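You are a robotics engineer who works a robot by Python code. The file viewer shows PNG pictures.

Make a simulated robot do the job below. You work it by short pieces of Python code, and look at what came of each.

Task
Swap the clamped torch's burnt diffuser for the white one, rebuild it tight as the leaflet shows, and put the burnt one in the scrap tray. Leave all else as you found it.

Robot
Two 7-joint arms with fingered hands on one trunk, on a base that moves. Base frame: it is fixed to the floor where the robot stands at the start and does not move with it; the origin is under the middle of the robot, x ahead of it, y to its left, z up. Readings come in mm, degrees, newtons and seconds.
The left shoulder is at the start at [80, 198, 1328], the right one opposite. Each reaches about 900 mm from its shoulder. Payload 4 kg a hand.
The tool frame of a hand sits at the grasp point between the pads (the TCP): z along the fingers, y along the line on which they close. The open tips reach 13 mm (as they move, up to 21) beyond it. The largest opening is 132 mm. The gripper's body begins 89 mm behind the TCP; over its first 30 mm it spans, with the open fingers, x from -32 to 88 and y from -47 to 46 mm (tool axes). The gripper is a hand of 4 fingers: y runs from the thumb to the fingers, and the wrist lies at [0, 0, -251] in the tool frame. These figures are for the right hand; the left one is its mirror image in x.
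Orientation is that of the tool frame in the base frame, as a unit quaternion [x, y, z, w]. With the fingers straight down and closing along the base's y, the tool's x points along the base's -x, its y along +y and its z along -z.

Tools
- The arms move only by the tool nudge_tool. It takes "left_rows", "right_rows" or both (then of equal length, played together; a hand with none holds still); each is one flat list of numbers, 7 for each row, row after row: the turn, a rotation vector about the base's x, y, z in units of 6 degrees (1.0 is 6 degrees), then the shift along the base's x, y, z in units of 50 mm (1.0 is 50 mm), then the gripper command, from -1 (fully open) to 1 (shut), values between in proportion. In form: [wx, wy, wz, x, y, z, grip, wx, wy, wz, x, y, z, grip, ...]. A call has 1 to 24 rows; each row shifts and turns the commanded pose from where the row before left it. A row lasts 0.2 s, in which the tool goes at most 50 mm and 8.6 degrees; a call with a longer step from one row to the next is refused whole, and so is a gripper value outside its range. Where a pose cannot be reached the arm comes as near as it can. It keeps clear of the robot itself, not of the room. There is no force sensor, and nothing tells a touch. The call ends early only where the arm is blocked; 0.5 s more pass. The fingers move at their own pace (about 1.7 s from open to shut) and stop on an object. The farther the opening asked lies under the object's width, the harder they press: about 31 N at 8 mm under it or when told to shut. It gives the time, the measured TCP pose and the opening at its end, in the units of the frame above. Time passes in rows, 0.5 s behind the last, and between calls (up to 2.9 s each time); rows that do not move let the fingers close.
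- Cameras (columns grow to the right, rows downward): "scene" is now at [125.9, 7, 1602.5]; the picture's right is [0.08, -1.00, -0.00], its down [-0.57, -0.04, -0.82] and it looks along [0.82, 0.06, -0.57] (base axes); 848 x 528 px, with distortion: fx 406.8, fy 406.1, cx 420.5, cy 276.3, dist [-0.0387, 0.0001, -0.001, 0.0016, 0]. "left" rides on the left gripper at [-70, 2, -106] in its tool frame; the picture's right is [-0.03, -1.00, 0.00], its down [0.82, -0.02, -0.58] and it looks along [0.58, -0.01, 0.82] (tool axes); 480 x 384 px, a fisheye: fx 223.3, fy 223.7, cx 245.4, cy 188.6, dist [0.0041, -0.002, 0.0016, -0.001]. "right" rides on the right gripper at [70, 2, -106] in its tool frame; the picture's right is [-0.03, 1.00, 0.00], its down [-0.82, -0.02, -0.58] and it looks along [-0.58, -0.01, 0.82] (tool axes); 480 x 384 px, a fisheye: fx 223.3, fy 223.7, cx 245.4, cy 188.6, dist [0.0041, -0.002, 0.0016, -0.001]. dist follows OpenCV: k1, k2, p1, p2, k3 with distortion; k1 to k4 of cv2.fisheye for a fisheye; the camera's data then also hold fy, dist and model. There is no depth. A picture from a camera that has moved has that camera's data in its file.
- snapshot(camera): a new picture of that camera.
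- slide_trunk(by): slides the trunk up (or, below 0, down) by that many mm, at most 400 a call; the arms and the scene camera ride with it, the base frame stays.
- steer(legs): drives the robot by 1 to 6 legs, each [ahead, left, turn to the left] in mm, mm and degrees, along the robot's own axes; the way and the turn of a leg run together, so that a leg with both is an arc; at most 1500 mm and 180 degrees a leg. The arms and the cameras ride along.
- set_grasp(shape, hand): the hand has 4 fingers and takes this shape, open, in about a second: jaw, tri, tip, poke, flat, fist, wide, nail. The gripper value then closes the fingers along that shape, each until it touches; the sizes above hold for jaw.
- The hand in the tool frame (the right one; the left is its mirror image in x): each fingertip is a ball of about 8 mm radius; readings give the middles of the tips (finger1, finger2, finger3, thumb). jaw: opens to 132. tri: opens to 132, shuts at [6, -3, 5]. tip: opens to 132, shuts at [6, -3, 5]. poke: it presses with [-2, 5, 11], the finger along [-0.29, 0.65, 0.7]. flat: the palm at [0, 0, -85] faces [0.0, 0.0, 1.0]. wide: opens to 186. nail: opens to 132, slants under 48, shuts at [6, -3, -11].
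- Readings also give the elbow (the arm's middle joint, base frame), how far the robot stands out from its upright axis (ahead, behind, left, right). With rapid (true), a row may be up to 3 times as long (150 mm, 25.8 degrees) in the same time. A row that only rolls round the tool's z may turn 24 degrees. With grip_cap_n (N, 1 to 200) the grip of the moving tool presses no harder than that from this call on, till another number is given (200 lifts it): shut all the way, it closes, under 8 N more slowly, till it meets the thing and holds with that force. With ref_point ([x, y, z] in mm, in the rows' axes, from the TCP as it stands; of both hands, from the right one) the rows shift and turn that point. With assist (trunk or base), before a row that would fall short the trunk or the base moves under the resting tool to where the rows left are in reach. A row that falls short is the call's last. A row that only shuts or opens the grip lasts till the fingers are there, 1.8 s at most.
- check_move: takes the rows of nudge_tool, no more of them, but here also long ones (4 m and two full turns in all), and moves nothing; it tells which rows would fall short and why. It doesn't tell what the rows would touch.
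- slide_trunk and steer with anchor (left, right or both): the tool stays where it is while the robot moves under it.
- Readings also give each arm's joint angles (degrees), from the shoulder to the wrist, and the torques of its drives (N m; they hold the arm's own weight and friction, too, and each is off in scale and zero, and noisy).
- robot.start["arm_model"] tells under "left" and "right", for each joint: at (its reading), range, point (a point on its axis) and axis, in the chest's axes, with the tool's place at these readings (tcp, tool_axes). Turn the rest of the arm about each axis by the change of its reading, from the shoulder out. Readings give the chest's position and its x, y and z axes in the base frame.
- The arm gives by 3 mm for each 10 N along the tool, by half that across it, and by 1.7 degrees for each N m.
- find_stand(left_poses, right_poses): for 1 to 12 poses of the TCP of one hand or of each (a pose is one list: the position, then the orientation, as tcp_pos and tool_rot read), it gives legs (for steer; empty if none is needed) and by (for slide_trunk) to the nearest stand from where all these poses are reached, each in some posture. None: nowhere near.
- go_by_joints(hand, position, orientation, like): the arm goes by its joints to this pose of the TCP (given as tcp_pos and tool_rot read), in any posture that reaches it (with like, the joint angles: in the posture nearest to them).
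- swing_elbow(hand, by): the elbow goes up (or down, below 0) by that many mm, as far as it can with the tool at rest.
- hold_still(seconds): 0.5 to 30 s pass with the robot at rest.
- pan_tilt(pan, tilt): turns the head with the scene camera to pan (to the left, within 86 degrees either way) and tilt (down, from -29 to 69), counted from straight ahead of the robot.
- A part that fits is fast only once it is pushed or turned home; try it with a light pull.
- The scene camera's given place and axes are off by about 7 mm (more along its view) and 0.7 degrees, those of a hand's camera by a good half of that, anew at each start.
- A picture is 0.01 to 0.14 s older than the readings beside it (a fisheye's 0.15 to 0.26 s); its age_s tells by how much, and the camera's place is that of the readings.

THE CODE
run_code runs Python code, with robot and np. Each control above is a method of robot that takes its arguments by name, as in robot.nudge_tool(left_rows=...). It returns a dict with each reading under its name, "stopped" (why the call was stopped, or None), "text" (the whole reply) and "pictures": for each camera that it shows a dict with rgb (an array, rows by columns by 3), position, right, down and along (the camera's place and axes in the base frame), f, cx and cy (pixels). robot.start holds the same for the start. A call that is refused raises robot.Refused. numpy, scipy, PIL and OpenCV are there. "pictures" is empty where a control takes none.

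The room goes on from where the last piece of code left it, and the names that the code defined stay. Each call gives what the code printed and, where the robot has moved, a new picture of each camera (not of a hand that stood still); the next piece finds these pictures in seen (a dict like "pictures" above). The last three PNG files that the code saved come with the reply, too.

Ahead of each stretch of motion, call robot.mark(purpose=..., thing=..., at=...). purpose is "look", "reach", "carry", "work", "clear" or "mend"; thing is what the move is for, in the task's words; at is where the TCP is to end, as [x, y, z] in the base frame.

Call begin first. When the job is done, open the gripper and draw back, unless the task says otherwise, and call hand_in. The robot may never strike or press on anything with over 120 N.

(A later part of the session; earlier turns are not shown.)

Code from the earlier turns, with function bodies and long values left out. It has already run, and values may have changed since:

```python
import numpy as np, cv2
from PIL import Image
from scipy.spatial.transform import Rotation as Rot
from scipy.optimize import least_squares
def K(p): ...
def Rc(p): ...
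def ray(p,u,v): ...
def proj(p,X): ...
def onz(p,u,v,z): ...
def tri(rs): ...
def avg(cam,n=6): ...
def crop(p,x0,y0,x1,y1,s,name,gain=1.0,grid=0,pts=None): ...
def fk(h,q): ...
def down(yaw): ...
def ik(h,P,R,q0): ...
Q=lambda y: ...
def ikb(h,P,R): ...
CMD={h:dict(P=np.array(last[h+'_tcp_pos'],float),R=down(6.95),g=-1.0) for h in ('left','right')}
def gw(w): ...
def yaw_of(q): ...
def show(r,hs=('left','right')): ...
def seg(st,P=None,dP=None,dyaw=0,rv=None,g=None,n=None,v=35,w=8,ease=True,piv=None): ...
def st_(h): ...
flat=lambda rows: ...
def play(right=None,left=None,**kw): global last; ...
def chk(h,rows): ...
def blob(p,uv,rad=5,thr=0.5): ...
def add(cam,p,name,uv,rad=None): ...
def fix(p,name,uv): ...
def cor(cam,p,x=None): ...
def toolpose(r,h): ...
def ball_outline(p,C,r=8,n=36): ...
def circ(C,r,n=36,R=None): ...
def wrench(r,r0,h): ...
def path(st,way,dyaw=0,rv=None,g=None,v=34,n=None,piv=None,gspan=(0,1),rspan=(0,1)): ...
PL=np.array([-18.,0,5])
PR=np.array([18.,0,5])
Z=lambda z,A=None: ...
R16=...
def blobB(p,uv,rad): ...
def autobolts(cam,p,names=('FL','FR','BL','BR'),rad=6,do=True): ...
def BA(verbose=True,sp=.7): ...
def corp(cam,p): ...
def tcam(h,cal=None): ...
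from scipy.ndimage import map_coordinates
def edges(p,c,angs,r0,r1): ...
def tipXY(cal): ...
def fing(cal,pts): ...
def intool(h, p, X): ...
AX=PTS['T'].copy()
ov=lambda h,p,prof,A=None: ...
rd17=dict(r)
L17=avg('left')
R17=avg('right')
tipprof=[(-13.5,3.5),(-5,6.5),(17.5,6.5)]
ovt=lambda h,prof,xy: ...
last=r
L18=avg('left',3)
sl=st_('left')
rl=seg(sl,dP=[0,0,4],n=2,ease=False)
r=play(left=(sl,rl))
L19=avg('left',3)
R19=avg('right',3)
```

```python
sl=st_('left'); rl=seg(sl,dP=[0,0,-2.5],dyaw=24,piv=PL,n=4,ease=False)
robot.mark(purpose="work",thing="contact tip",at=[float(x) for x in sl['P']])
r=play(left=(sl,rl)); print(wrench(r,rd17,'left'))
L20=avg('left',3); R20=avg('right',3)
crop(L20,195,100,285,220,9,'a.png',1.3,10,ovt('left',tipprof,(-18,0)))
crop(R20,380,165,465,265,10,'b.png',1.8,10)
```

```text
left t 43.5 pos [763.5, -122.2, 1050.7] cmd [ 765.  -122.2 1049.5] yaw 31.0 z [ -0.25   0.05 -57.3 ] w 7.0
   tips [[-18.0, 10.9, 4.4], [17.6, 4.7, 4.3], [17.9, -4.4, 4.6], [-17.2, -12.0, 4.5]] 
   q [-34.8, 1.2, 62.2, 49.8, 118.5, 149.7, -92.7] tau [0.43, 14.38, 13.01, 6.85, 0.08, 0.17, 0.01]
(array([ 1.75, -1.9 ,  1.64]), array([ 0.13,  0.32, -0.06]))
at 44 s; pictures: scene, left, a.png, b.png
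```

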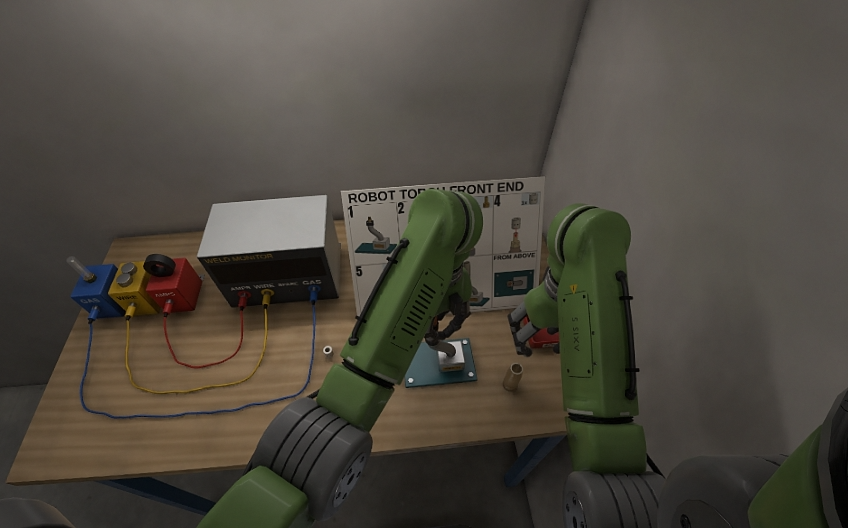

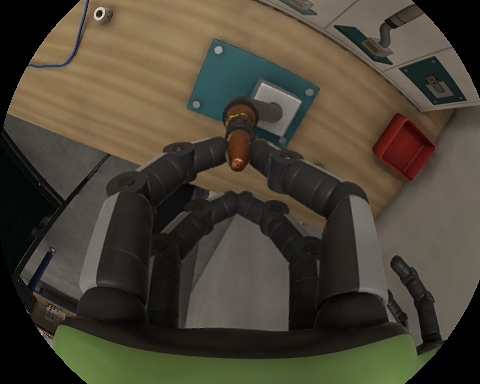

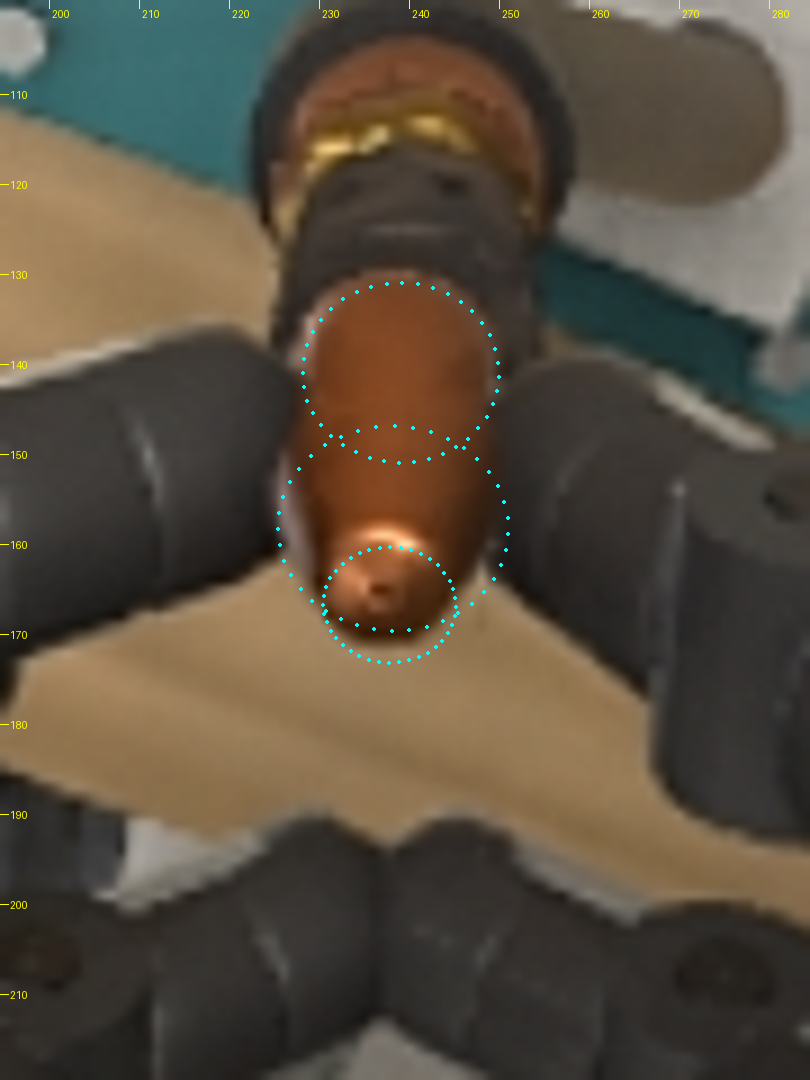

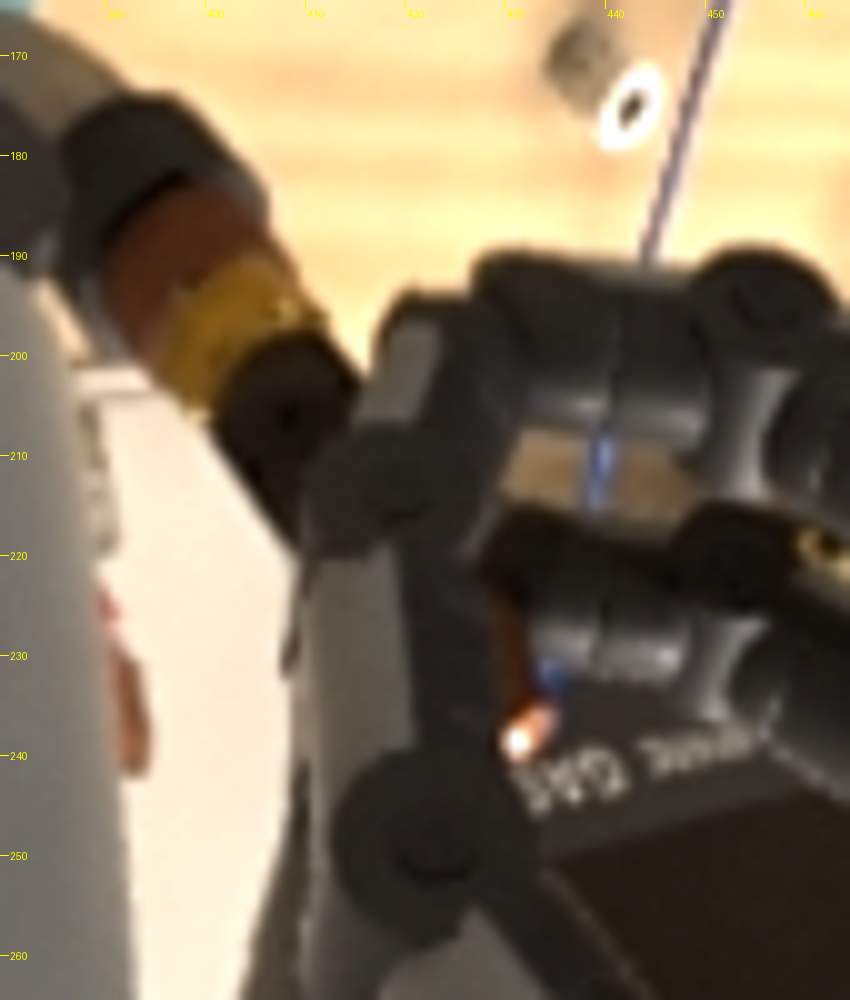

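```python
sl=st_('left'); rl=seg(sl,dP=[0,0,1.0],dyaw=96,piv=PL,n=12,ease=False)
t=robot.check_move(left_rows=flat(rl))['text']; print(t)
robot.mark(purpose="work",thing="contact tip",at=[float(x) for x in sl['P']])
r=play(left=(sl,rl)); print(wrench(r,rd17,'left'))
L21=avg('left',3); R21=avg('right',3)
crop(L21,195,100,285,220,9,'a.png',1.3,10,ovt('left',tipprof,(-18,0)))
crop(R21,380,165,465,265,10,'b.png',1.8,10)
```

```text
every row is in reach
left fingertips at the last pose, as now bent (base frame): [[771.0, -119.0, 1048.0], [797.0, -144.0, 1048.0], [805.0, -138.0, 1047.0], [789.0, -105.0, 1048.0]]
left t 46.4 pos [791.7, -127.2, 1050.0] cmd [ 791.2 -127.3 1050.5] yaw 127.3 z [ -0.05  -0.1  -57.3 ] w 7.0
   tips [[-18.0, 10.9, 4.4], [17.6, 4.7, 4.3], [17.9, -4.4, 4.6], [-18.1, -11.5, 4.2]] 
   q [-33.9, 15.9, 37.1, 65.0, 107.1, 162.6, -8.8] tau [1.05, 15.94, 12.07, 7.07, -0.18, 0.09, -0.02]
(array([ 2.56, -0.9 ,  2.68]), array([ 0.14,  0.48, -0.07]))
at 46 s; pictures: scene, left, a.png, b.png
```

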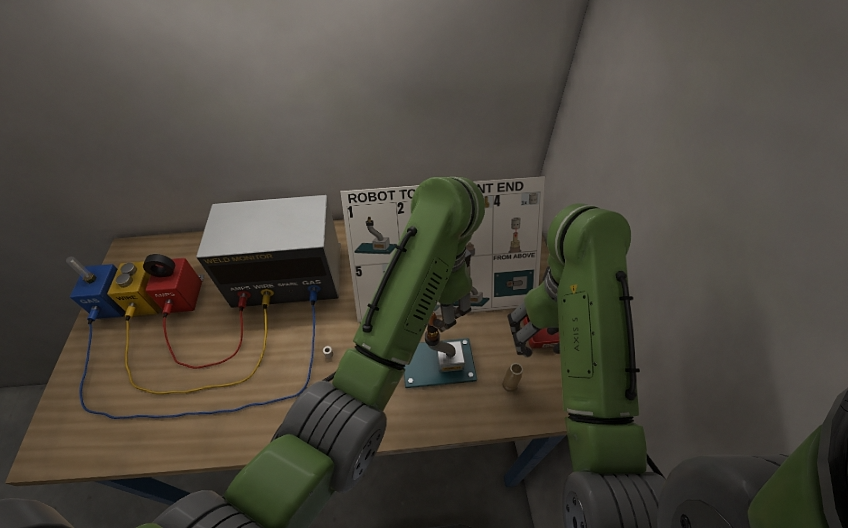

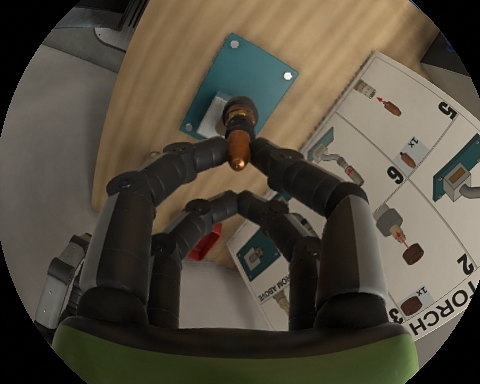

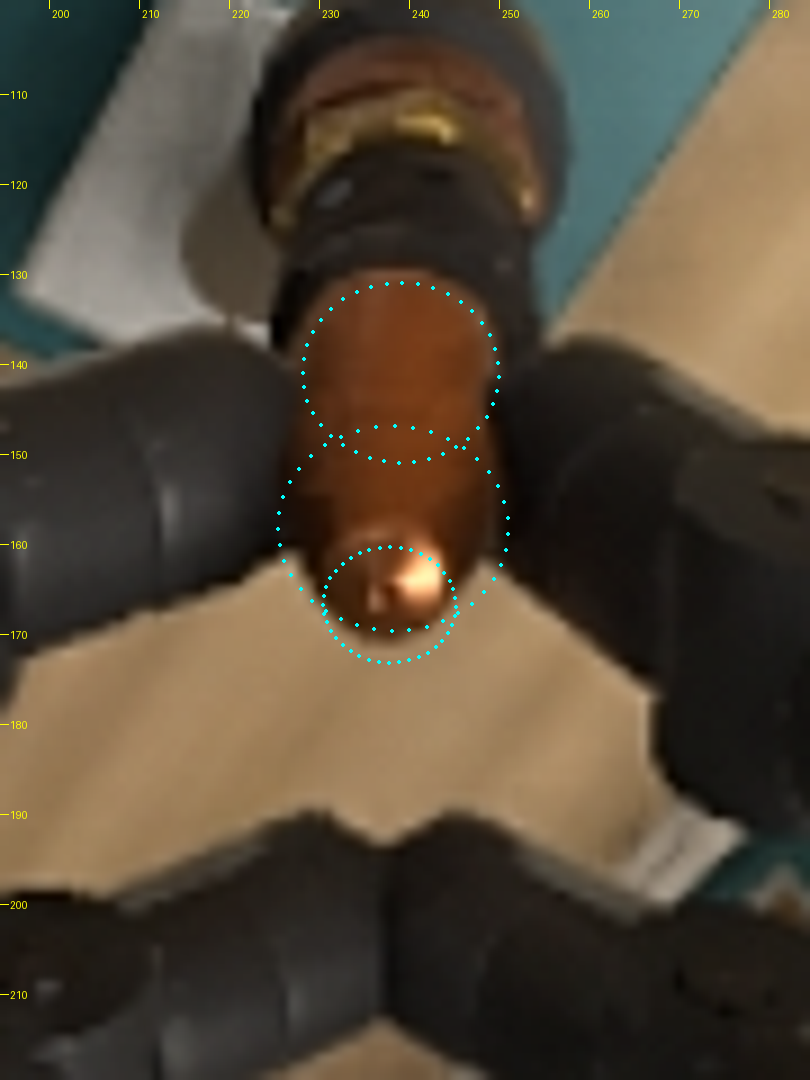

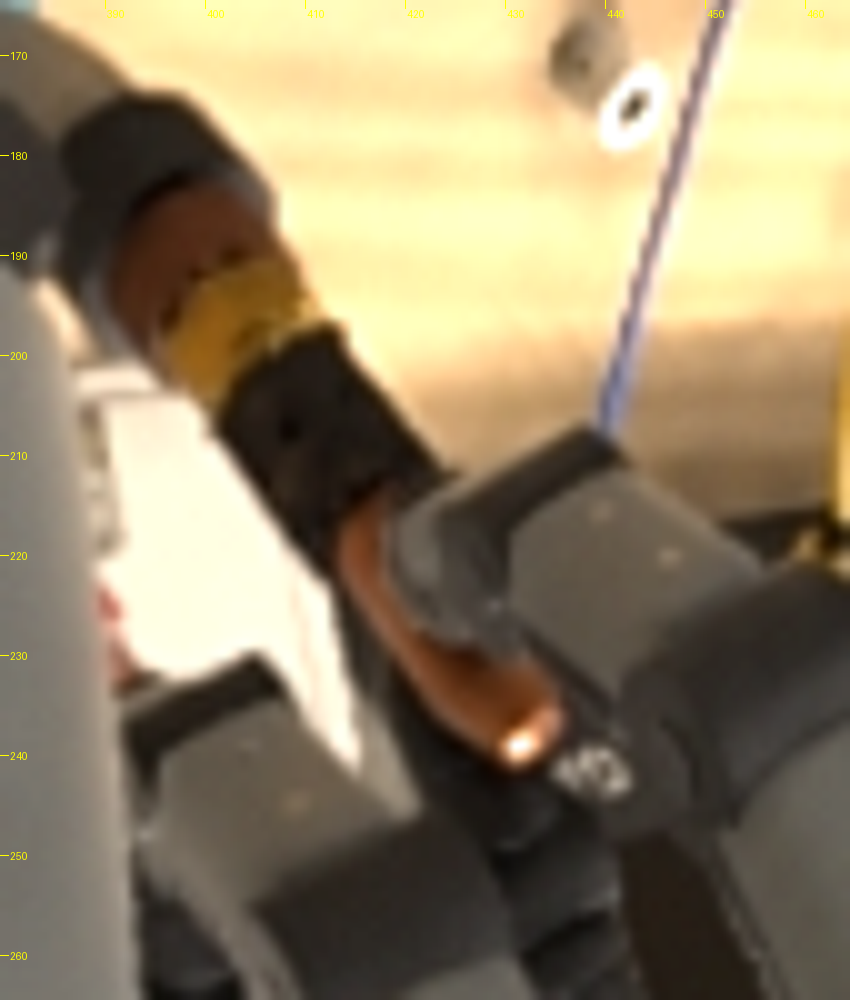

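```python
def shift(pa,pb,box):
    x0,y0,x1,y1=box
    a=pa['rgb'].astype(float).mean(2);b=pb['rgb'].astype(float).mean(2)
    yy,xx=np.mgrid[y0:y1,x0:x1]; A=a[y0:y1,x0:x1]
    def f(x): return (map_coordinates(b,[yy+x[1],xx+x[0]],order=3)*x[2]+x[3]-A).ravel()
    return least_squares(f,[0,0,1,0],diff_step=None,x_scale=[1,1,.1,10]).x[:2]
print('px per mm up',proj(corp('right',R16),AX+[0,0,1])-proj(corp('right',R16),AX))
for p in (R16,R20,R21): print(blob(p,(431,239),3),shift(R16,p,(388,170,408,186)))
```

```text
px per mm up [0.49 0.74]
[430.96 238.95] [0. 0.]
[431.86 238.2 ] [ 0.02 -0.19]
[431.87 238.86] [ 0.55 -0.28]
at 46 s; pictures: none, as the robot has not moved
```

```python
L21=avg('left',8)
def rect(p,c,fov,n=900,up=(0,0,1),name='a.png',gain=1.3):
    o,d=ray(p,*c); r=np.cross(d,up); r/=np.linalg.norm(r); dn=np.cross(d,r)
    t=np.tan(np.radians(fov/2))*np.linspace(-1,1,n); X,Y=np.meshgrid(t,t)
    D=d+X[...,None]*r+Y[...,None]*dn
    uv=proj(p,o+100*D.reshape(-1,3)).reshape(n,n,2).astype(np.float32)
    im=cv2.remap(p['rgb'],uv[...,0],uv[...,1],cv2.INTER_CUBIC)
    Image.fromarray(np.clip(im*gain,0,255).astype(np.uint8)).save(name)
rect(L21,(385,125),36,name='a.png')
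rect(L21,(400,240),36,name='b.png')
```

```text
at 46 s; pictures: a.png, b.png
```

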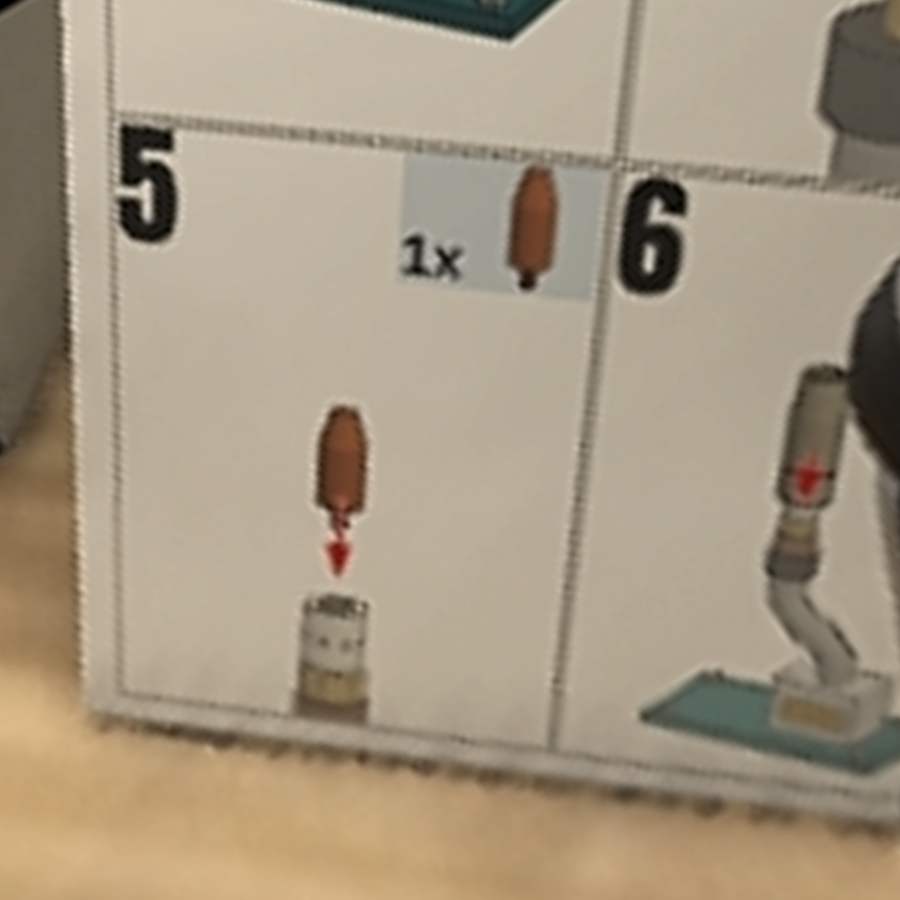

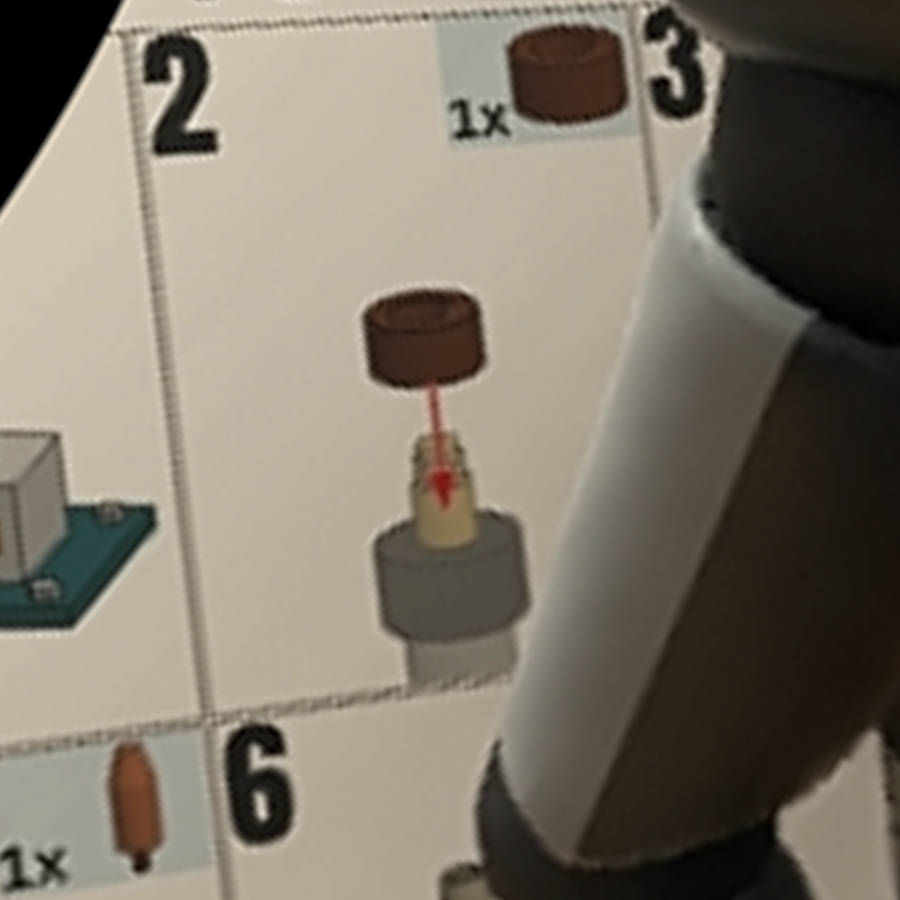

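```python
sl=st_('left'); rl=seg(sl,dP=[0,0,1.0],dyaw=160,piv=PL,n=19,ease=False)
t=robot.check_move(left_rows=flat(rl))['text']; print(t)
if t.startswith('every'):
    robot.mark(purpose="work",thing="contact tip",at=[float(x) for x in sl['P']])
    r=play(left=(sl,rl)); print(wrench(r,rd17,'left'))
    L22=avg('left',3); R22=avg('right',3)
    crop(L22,195,100,285,220,9,'a.png',1.3,10,ovt('left',tipprof,(-18,0)))
    crop(R22,380,165,465,265,10,'b.png',1.8,10)
    print(blob(R22,(431,239),3),shift(R16,R22,(388,170,408,186)))
```

```text
every row is in reach
left fingertips at the last pose, as now bent (base frame): [[790.0, -110.0, 1050.0], [774.0, -77.0, 1050.0], [764.0, -80.0, 1049.0], [768.0, -116.0, 1050.0]]
left t 50.7 pos [774.5, -94.6, 1052.3] cmd [ 775.2  -95.7 1051.5] yaw -72.8 z [ -0.14   0.39 -57.3 ] w 6.9
   tips [[-18.0, 10.9, 4.4], [17.6, 4.7, 4.3], [17.9, -4.4, 4.6], [-18.7, -11.1, 3.8]] 
   q [-31.4, 6.3, 47.2, 64.7, 104.4, 165.0, 146.2] tau [0.34, 15.79, 14.33, 7.35, 0.43, 0.57, -0.01]
(array([ 2.8 , -2.98,  3.79]), array([-0.05,  0.57, -0.07]))
[431.2  239.52] [-0.2  -0.32]
at 51 s; pictures: scene, left, a.png, b.png
```

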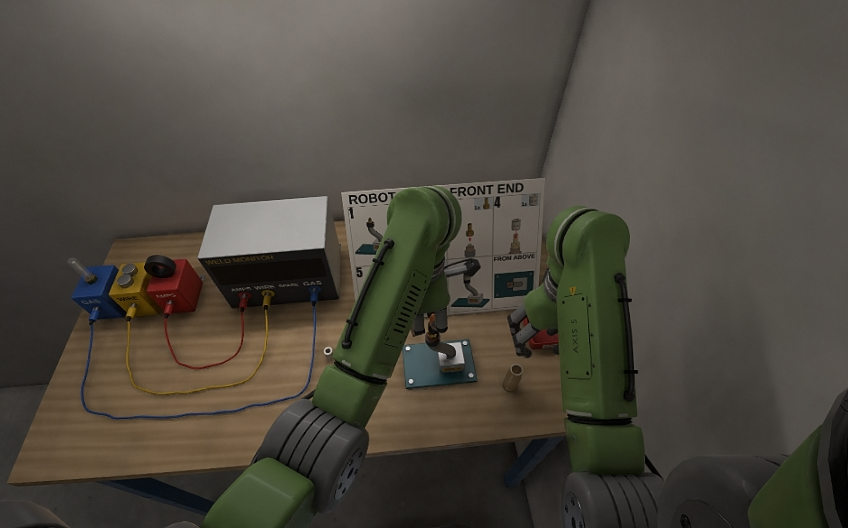

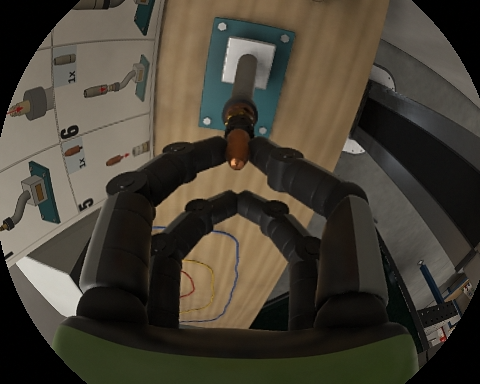

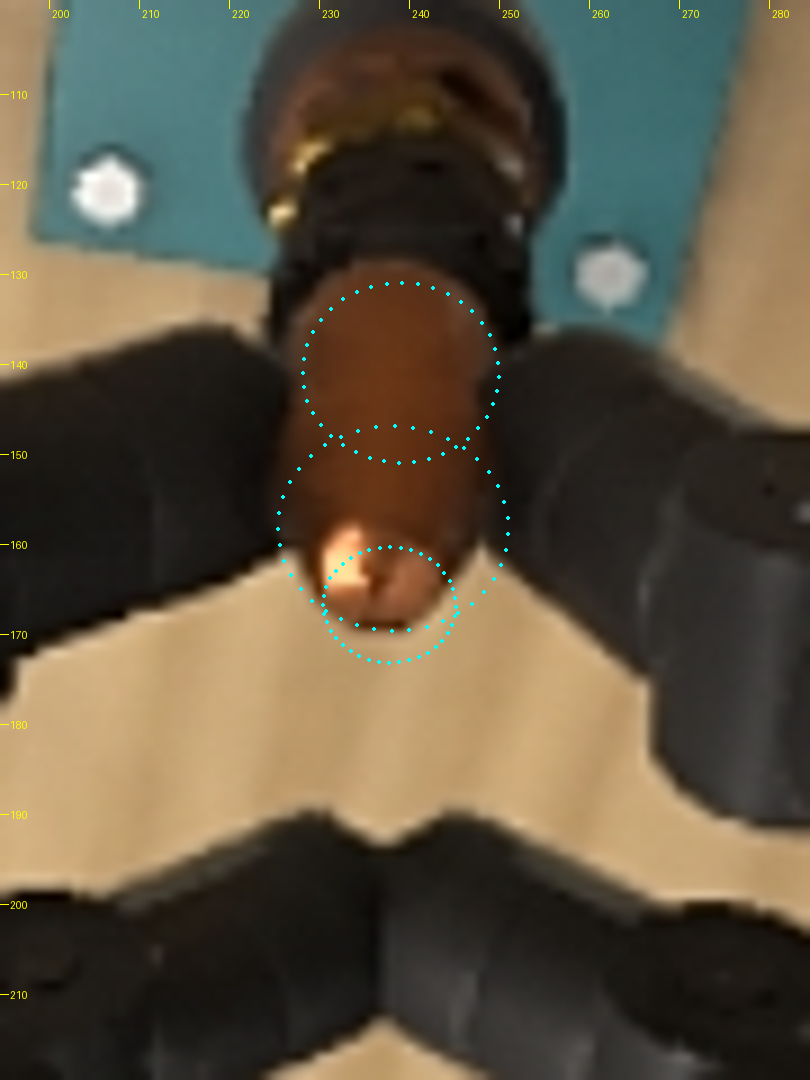

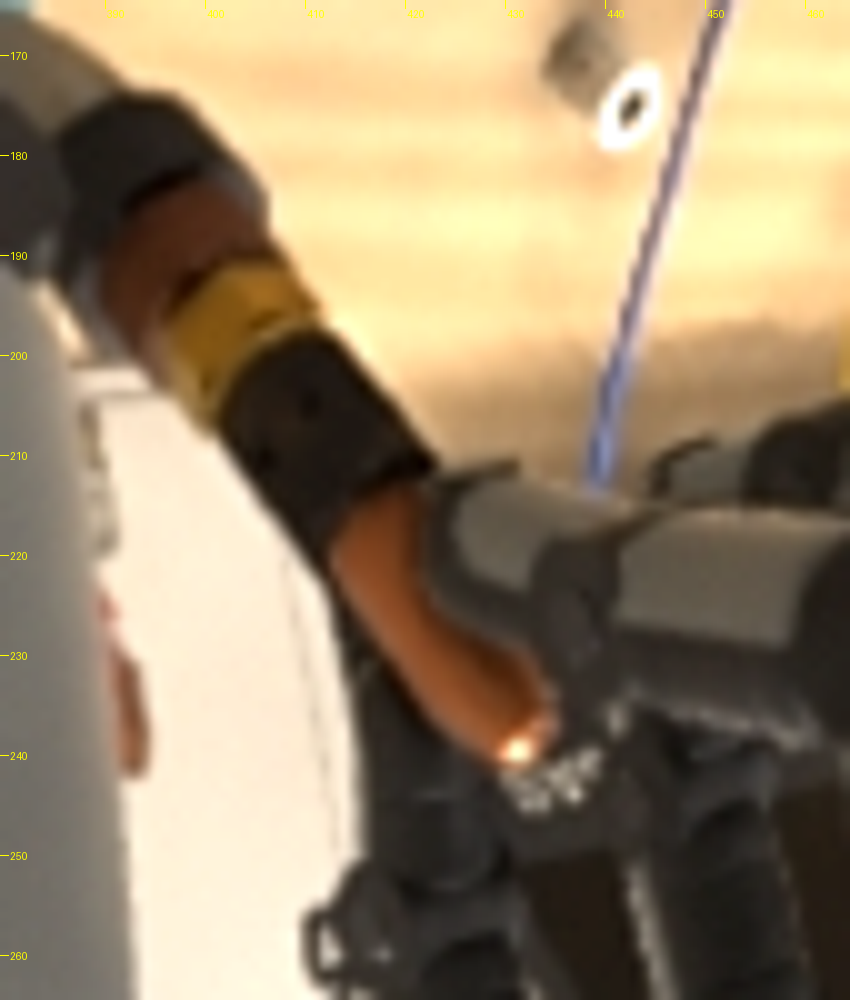

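```python
R22=avg('right',10)
def strip(ps,box,s,name,gain=2.0,cols=3):
    ims=[]
    for p in ps:
        a=np.clip(p['rgb'].astype(float)*gain,0,255).astype(np.uint8)
        ims.append(Image.fromarray(a).crop(box).resize(((box[2]-box[0])*s,(box[3]-box[1])*s),Image.BICUBIC))
    w,h=ims[0].size; rows=(len(ims)+cols-1)//cols
    o=Image.new('RGB',(w*cols,h*rows))
    for i,im in enumerate(ims): o.paste(im,((i%cols)*w,(i//cols)*h))
    o.save(name)
strip([R16,R17,R19,R20,R21,R22],(388,180,426,222),12,'a.png')
strip([L17,L18,L19,L20,L21,L22],(220,98,260,140),12,'b.png',2.0)
```

```text
at 51 s; pictures: a.png, b.png
```

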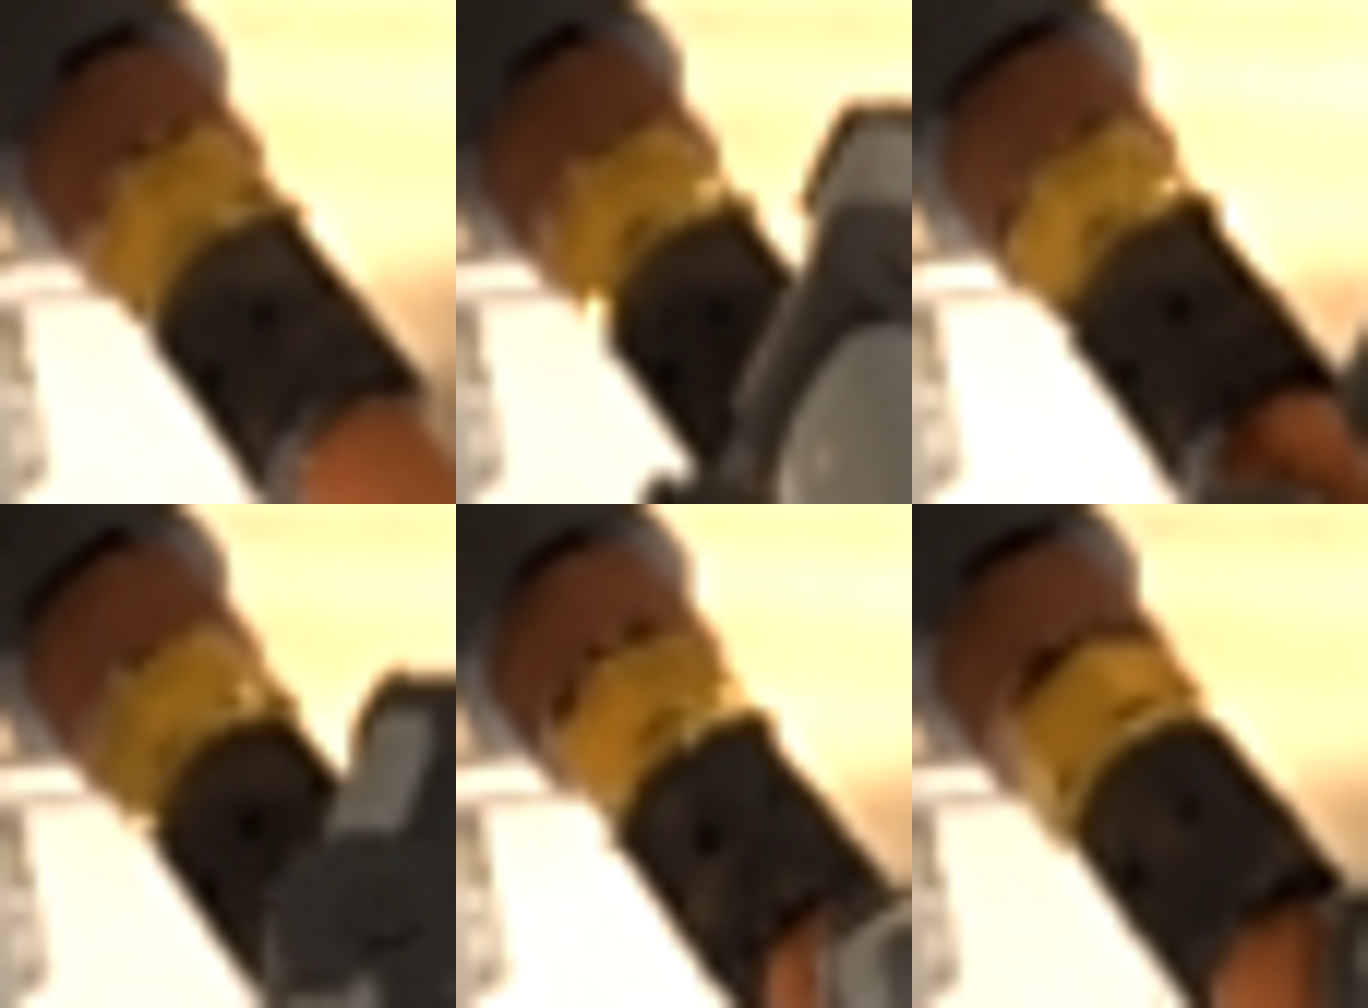

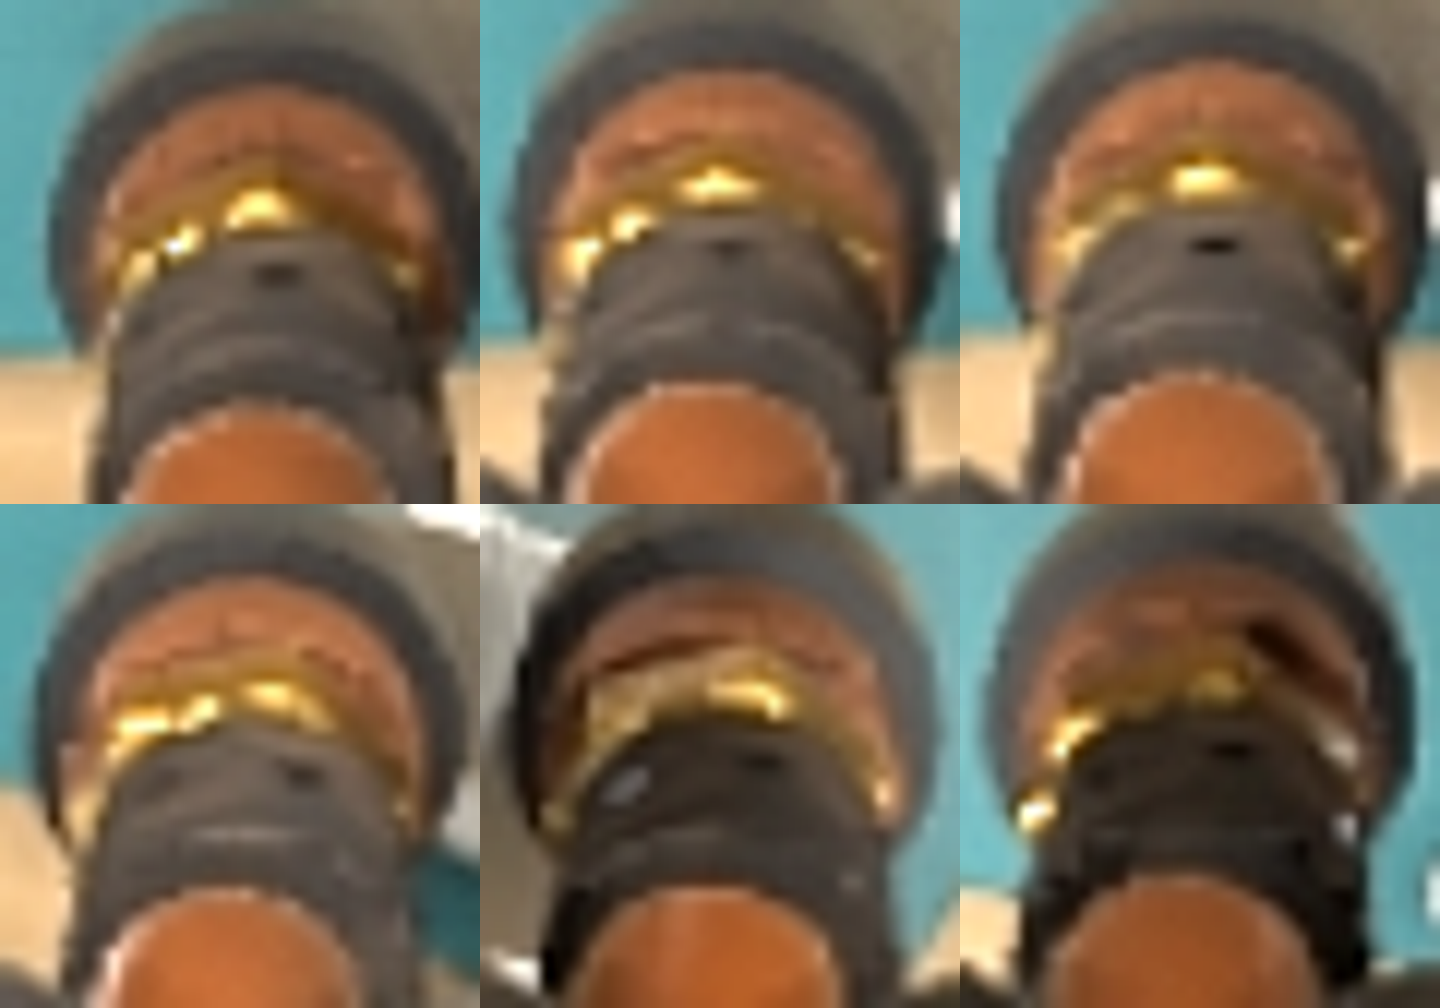

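```python
CP=np.array(last['chest position']);CA=np.array(last['chest axes']).T
def ikw(h,P,R,q0): return ik(h,CA.T@(np.array(P)-CP),CA.T@R.as_matrix(),np.array(q0,float))
def side(az,pitch=0,camtop=True):
    a,p=np.radians([az,pitch]); z=np.array([np.cos(a)*np.cos(p),np.sin(a)*np.cos(p),-np.sin(p)])
    x=np.array([np.cos(a)*np.sin(p),np.sin(a)*np.sin(p),np.cos(p)])*(1 if camtop else -1)
    return Rot.from_matrix(np.array([x,np.cross(z,x),z]).T)
qr=last['right_joint angles']; print(qr)
for az in (35,50,65,80,97):
  for pit in (0,12):
    R=side(az,pit); P=Z(1003)-R.apply(PR)
    # follow the path from the present pose
    rv0=(R*CMD['right']['R'].inv()).as_rotvec(); out=[]
    for rv in (rv0,rv0-2*np.pi*rv0/np.linalg.norm(rv0)):
        q=np.array(qr,float);w=0
        for t in np.linspace(0,1,13)[1:]:
            q,e=ikw('right',CMD['right']['P']*(1-t)+P*t,Rot.from_rotvec(rv*t)*CMD['right']['R'],q); w=max(w,e)
        print(az,pit,'rot',round(np.degrees(np.linalg.norm(rv))),q.round(0),round(e,1),round(w,1))
```

```text
[6.6, -35.9, 81.4, 70.5, 112.4, 156.8, 15.7]
35 0 rot 160 [ 16.   4. -12. 147. 164. 142. 172.] 309.2 309.2
35 0 rot 200 [ -6. -48.  50.  63. -53.  39. 118.] 0.0 0.0
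35 12 rot 158 [ 17.   3. -12. 144. 164. 141. 172.] 259.8 259.8
35 12 rot 202 [ -6. -66.  77.  53. -68.  29. 136.] 0.0 0.1
50 0 rot 150 [ 35.   2. -12. 128. 164. 164. 130.] 288.8 288.8
50 0 rot 210 [ 10. -38.  42.  64. -92.  66. 135.] 0.0 0.0
50 12 rot 147 [ 31.   4. -12. 132. 164. 164. 140.] 242.6 242.6
50 12 rot 213 [ 10. -27.  12.  98.  96. -61.  18.] 0.0 0.0
65 0 rot 140 [ 80. -66.  83.  26. 164. 164.  51.] 227.4 227.4
65 0 rot 220 [  17.  -21.   28.   66. -112.   90.  135.] 0.0 0.0
65 12 rot 136 [ 27.   9. -12. 117. 164. 164. 126.] 207.4 207.4
65 12 rot 224 [ 17. -13.   3.  96. 104. -88.  25.] 0.0 0.0
80 0 rot 130 [ 34.  11.  44.   2. 164. 164.  63.] 194.2 194.2
80 0 rot 230 [  18.   -3.   14.   63. -127.  112.  128.] 0.0 0.0
80 12 rot 125 [ 23.  16. -12.  99. 164. 164. 110.] 169.8 169.8
80 12 rot 235 [  18.  -23.   55.   43. -136.  107.  131.] 0.0 0.0
97 0 rot 120 [ 24.  53. -12.   6. 164. 164.  55.] 130.8 130.8
97 0 rot 240 [  17.   15.    9.   46. -146.  134.  109.] 0.0 0.0
97 12 rot 113 [ 21.  11.  37.  29. 164. 164.  82.] 116.9 116.9
97 12 rot 247 [  16.   -2.   46.   29. -152.  127.  114.] 0.0 15.1
at 51 s; pictures: none, as the robot has not moved
```

```python
PF=np.array([-18.,0,5])
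for az in (7,20,35,50,65):
  for pit in (0,15,30):
    R=side(az,pit,False); P=Z(1003)-R.apply(PF)
    rv=(R*CMD['right']['R'].inv()).as_rotvec()
    q=np.array(qr,float);w=0
    for t in np.linspace(0,1,13)[1:]:
        q,e=ikw('right',CMD['right']['P']*(1-t)+P*t,Rot.from_rotvec(rv*t)*CMD['right']['R'],q); w=max(w,e)
    pts=fk('right',q)[2]@CA.T+CP
    print(az,pit,'rot',round(np.degrees(np.linalg.norm(rv))),q.round(0),round(e,1),round(w,1),'elbow',pts[3].round(0),'wrist',pts[5].round(0))
```

```text
7 0 rot 90 [-48. -15. -12. 107.  71.  58. 172.] 29.0 29.0 elbow [ 352. -368. 1102.] wrist [ 522. -128. 1014.]
7 15 rot 75 [-43. -29.  10. 104.  93.  51. 157.] 0.0 0.0 elbow [ 338. -375. 1112.] wrist [ 530. -143. 1052.]
7 30 rot 60 [-39. -33.  21. 109. 120.  61. 126.] 0.0 0.0 elbow [ 339. -363. 1117.] wrist [ 551. -141. 1116.]
20 0 rot 91 [-29. -21. -12. 116.  89.  19. 172.] 46.8 46.8 elbow [ 305. -367. 1112.] wrist [ 547. -192. 1040.]
20 15 rot 76 [-28. -31.   4. 110. 118.  20. 144.] 0.0 0.0 elbow [ 297. -370. 1119.] wrist [ 544. -199. 1052.]
20 30 rot 61 [-26. -37.  21. 111. 150.  43. 101.] 0.0 0.0 elbow [ 307. -360. 1125.] wrist [ 564. -191. 1116.]
35 0 rot 93 [ -6. -13. -24. 110. 134. -33. 149.] 0.0 44.7 elbow [ 297. -320. 1110.] wrist [ 571. -259.  985.]
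35 15 rot 79 [-23. -16. -26. 125. 164.   8. 101.] 41.4 43.9 elbow [ 288. -363. 1120.] wrist [ 545. -214. 1045.]
35 30 rot 66 [-23. -20. -12. 131. 164.  47.  78.] 40.9 40.9 elbow [ 303. -355. 1110.] wrist [ 568. -200. 1122.]
50 0 rot 98 [  8.  -5. -26. 104. 123. -61. 172.] 13.1 95.5 elbow [ 331. -296. 1100.] wrist [ 611. -300.  974.]
50 15 rot 85 [-27. -17. -26. 123. 164.   4. 100.] 104.2 104.2 elbow [ 290. -374. 1121.] wrist [ 533. -207. 1035.]
50 30 rot 73 [-25. -17. -12. 134. 164.  58.  65.] 98.1 98.1 elbow [ 317. -351. 1106.] wrist [ 575. -188. 1146.]
65 0 rot 104 [ 11.   5. -26.  88. 128. -82. 172.] 52.0 144.1 elbow [ 390. -296. 1093.] wrist [ 656. -316.  940.]
65 15 rot 92 [  9.  -1. -26.  98. 114. -70. 172.] 91.9 159.5 elbow [ 357. -295. 1096.] wrist [ 635. -307.  965.]
65 30 rot 82 [ -0.   7. -12. 133. 164. 130.  -1.] 135.5 135.5 elbow [ 441. -292. 1092.] wrist [ 703. -260. 1248.]
at 51 s; pictures: none, as the robot has not moved
```

```python
RH=side(15,18,False); bH=np.array([np.cos(np.radians(15)),np.sin(np.radians(15)),0])
sr=st_('right'); rv=np.degrees((RH*sr['R'].inv()).as_rotvec())
pre=Z(1003)-45*bH
rr=path(sr,[[715,-245,1025],[705,-165,1008],pre],rv=rv,g=gw(44),n=20,piv=PF,rspan=(0,.75))
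sl=st_('left'); rl=seg(sl,dP=[0,0,-2.5],dyaw=-192,piv=PL,n=24,ease=False)
t=robot.check_move(right_rows=flat(rr+[[0]*6+[sr['g']]]*4),left_rows=flat(rl))['text']; print(t)
if t.startswith('every'):
    robot.mark(purpose="mend",thing="tip holder",at=[float(x) for x in sl['P']])
    r=play(right=(sr,rr),left=(sl,rl)); print(wrench(r,rd17,'left'))
    L23=avg('left',3); R23=avg('right')
    crop(R23,190,110,310,290,6,'a.png',1.5,10)
    crop(L23,195,100,285,220,9,'b.png',1.3,10,ovt('left',tipprof,(-18,0)))
```

```text
every row is in reach
left fingertips at the last pose, as now bent (base frame): [[769.0, -114.0, 1047.0], [778.0, -149.0, 1047.0], [788.0, -148.0, 1046.0], [791.0, -111.0, 1047.0]]
right fingertips at the last pose, as now bent (base frame): [[720.0, -102.0, 969.0], [731.0, -99.0, 1003.0], [744.0, -150.0, 1003.0], [733.0, -153.0, 969.0]]
right t 56.6 pos [726.8, -127.0, 987.8] cmd [ 727.2 -126.7  987.4] yaw 14.7 z [ 52.72  13.93 -17.59] w 41.7
   tips [[17.8, 29.7, 6.1], [-18.2, 29.3, 6.0], [-18.0, -30.2, 6.6], [17.5, -29.7, 4.8]] 
   q [-42.5, -36.1, 4.9, 114.9, 101.3, 41.3, 154.7] tau [-1.1, 0.41, 7.04, 7.24, -0.88, -0.16, -0.03]
left t 56.6 pos [781.3, -131.1, 1051.1] cmd [ 782.  -130.8 1049. ] yaw 94.6 z [ -0.07  -0.25 -57.3 ] w 6.6
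   tips [[-18.0, 10.9, 4.4], [17.6, 4.7, 4.3], [17.9, -4.4, 4.6], [-18.7, -11.1, 3.8]] 
   q [-34.6, 2.0, 76.4, 25.1, 133.2, 130.1, -14.7] tau [2.27, 13.13, 12.45, 6.34, -0.64, 0.04, 0.03]
(array([0.51, 2.78, 1.55]), array([-0.03,  0.31, -0.05]))
at 57 s; pictures: scene, right, left, a.png, b.png
```

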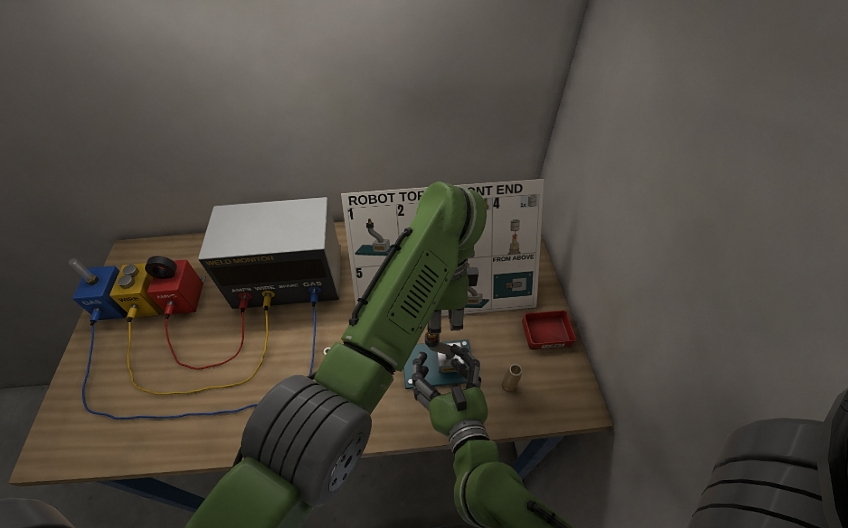

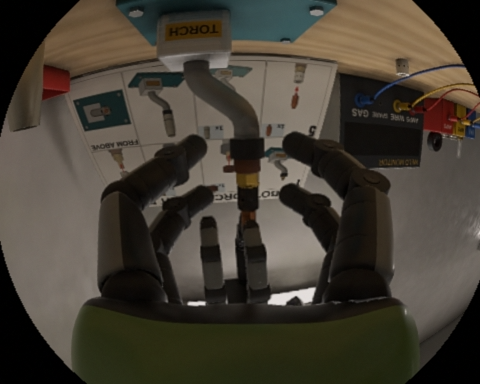

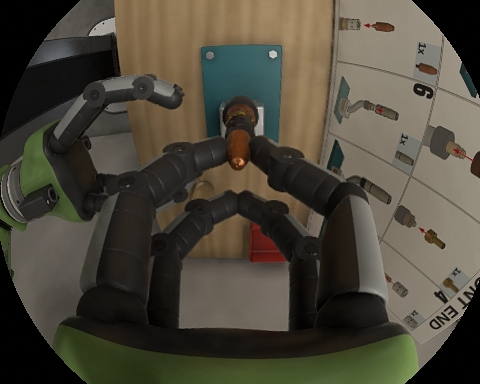

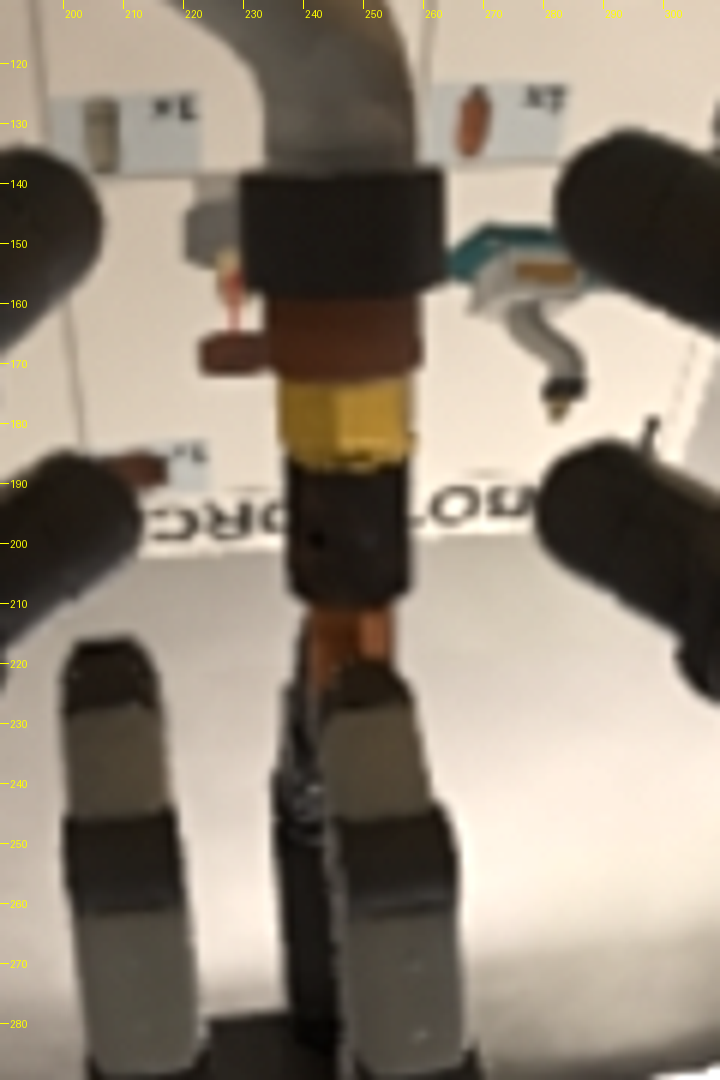

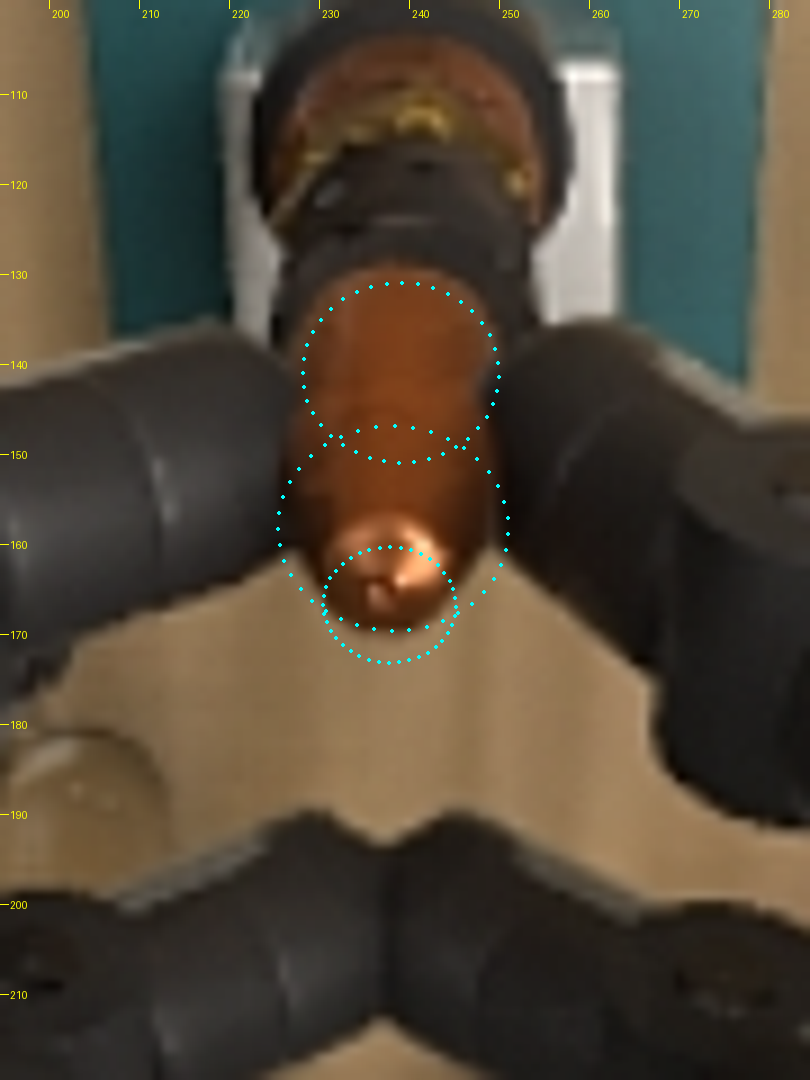

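```python
def turnL(dy,dz=0,n=None,**kw):
    sl=st_('left'); rl=seg(sl,dP=[0,0,dz],dyaw=dy,piv=PL,n=n or int(np.ceil(abs(dy)/8)),ease=False)
    r=play(left=(sl,rl),**kw); print('  wrench',wrench(r,rd17,'left')); return r
HS=[(L23,R23)]
def look(n=4):
    HS.append((avg('left',n),avg('right',n)))
    strip([h[0] for h in HS[-4:]],(218,98,260,176),8,'a.png',1.8,4)
    strip([h[1] for h in HS[-4:]],(225,150,269,226),8,'b.png',1.8,4)
robot.mark(purpose="mend",thing="tip holder",at=[763,-118,1048])
r=turnL(-72,-0.7); look()
r=turnL(-16,0); look()
```

```text
left t 58.9 pos [762.5, -119.5, 1050.2] cmd [ 763.8 -119.9 1048.3] yaw 22.7 z [ -0.18  -0.27 -57.3 ] w 7.0
   tips [[-18.0, 10.9, 4.4], [17.6, 4.7, 4.3], [17.9, -4.4, 4.6], [-18.2, -11.7, 4.2]] 
   q [-34.4, -5.3, 85.8, 22.2, 134.1, 128.6, -85.9] tau [0.68, 12.22, 11.83, 5.95, -0.03, 0.1, 0.04]
  wrench (array([ 0.76, -0.81, -1.36]), array([ 0.05,  0.16, -0.04]))
left t 59.8 pos [761.1, -115.1, 1050.9] cmd [ 762.5 -115.1 1048.3] yaw 7.2 z [ -0.34  -0.14 -57.3 ] w 7.1
   tips [[-18.0, 10.9, 4.4], [17.6, 4.7, 4.3], [17.9, -4.4, 4.6], [-19.5, -11.9, 3.8]] 
   q [-33.9, -6.0, 85.1, 24.6, 132.8, 130.8, -103.2] tau [1.23, 11.56, 12.24, 6.02, -0.27, 0.02, -0.13]
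  wrench (array([-0.24,  1.32, -0.35]), array([-0.07,  0.07, -0.21]))
at 60 s; pictures: scene, left, a.png, b.png
```

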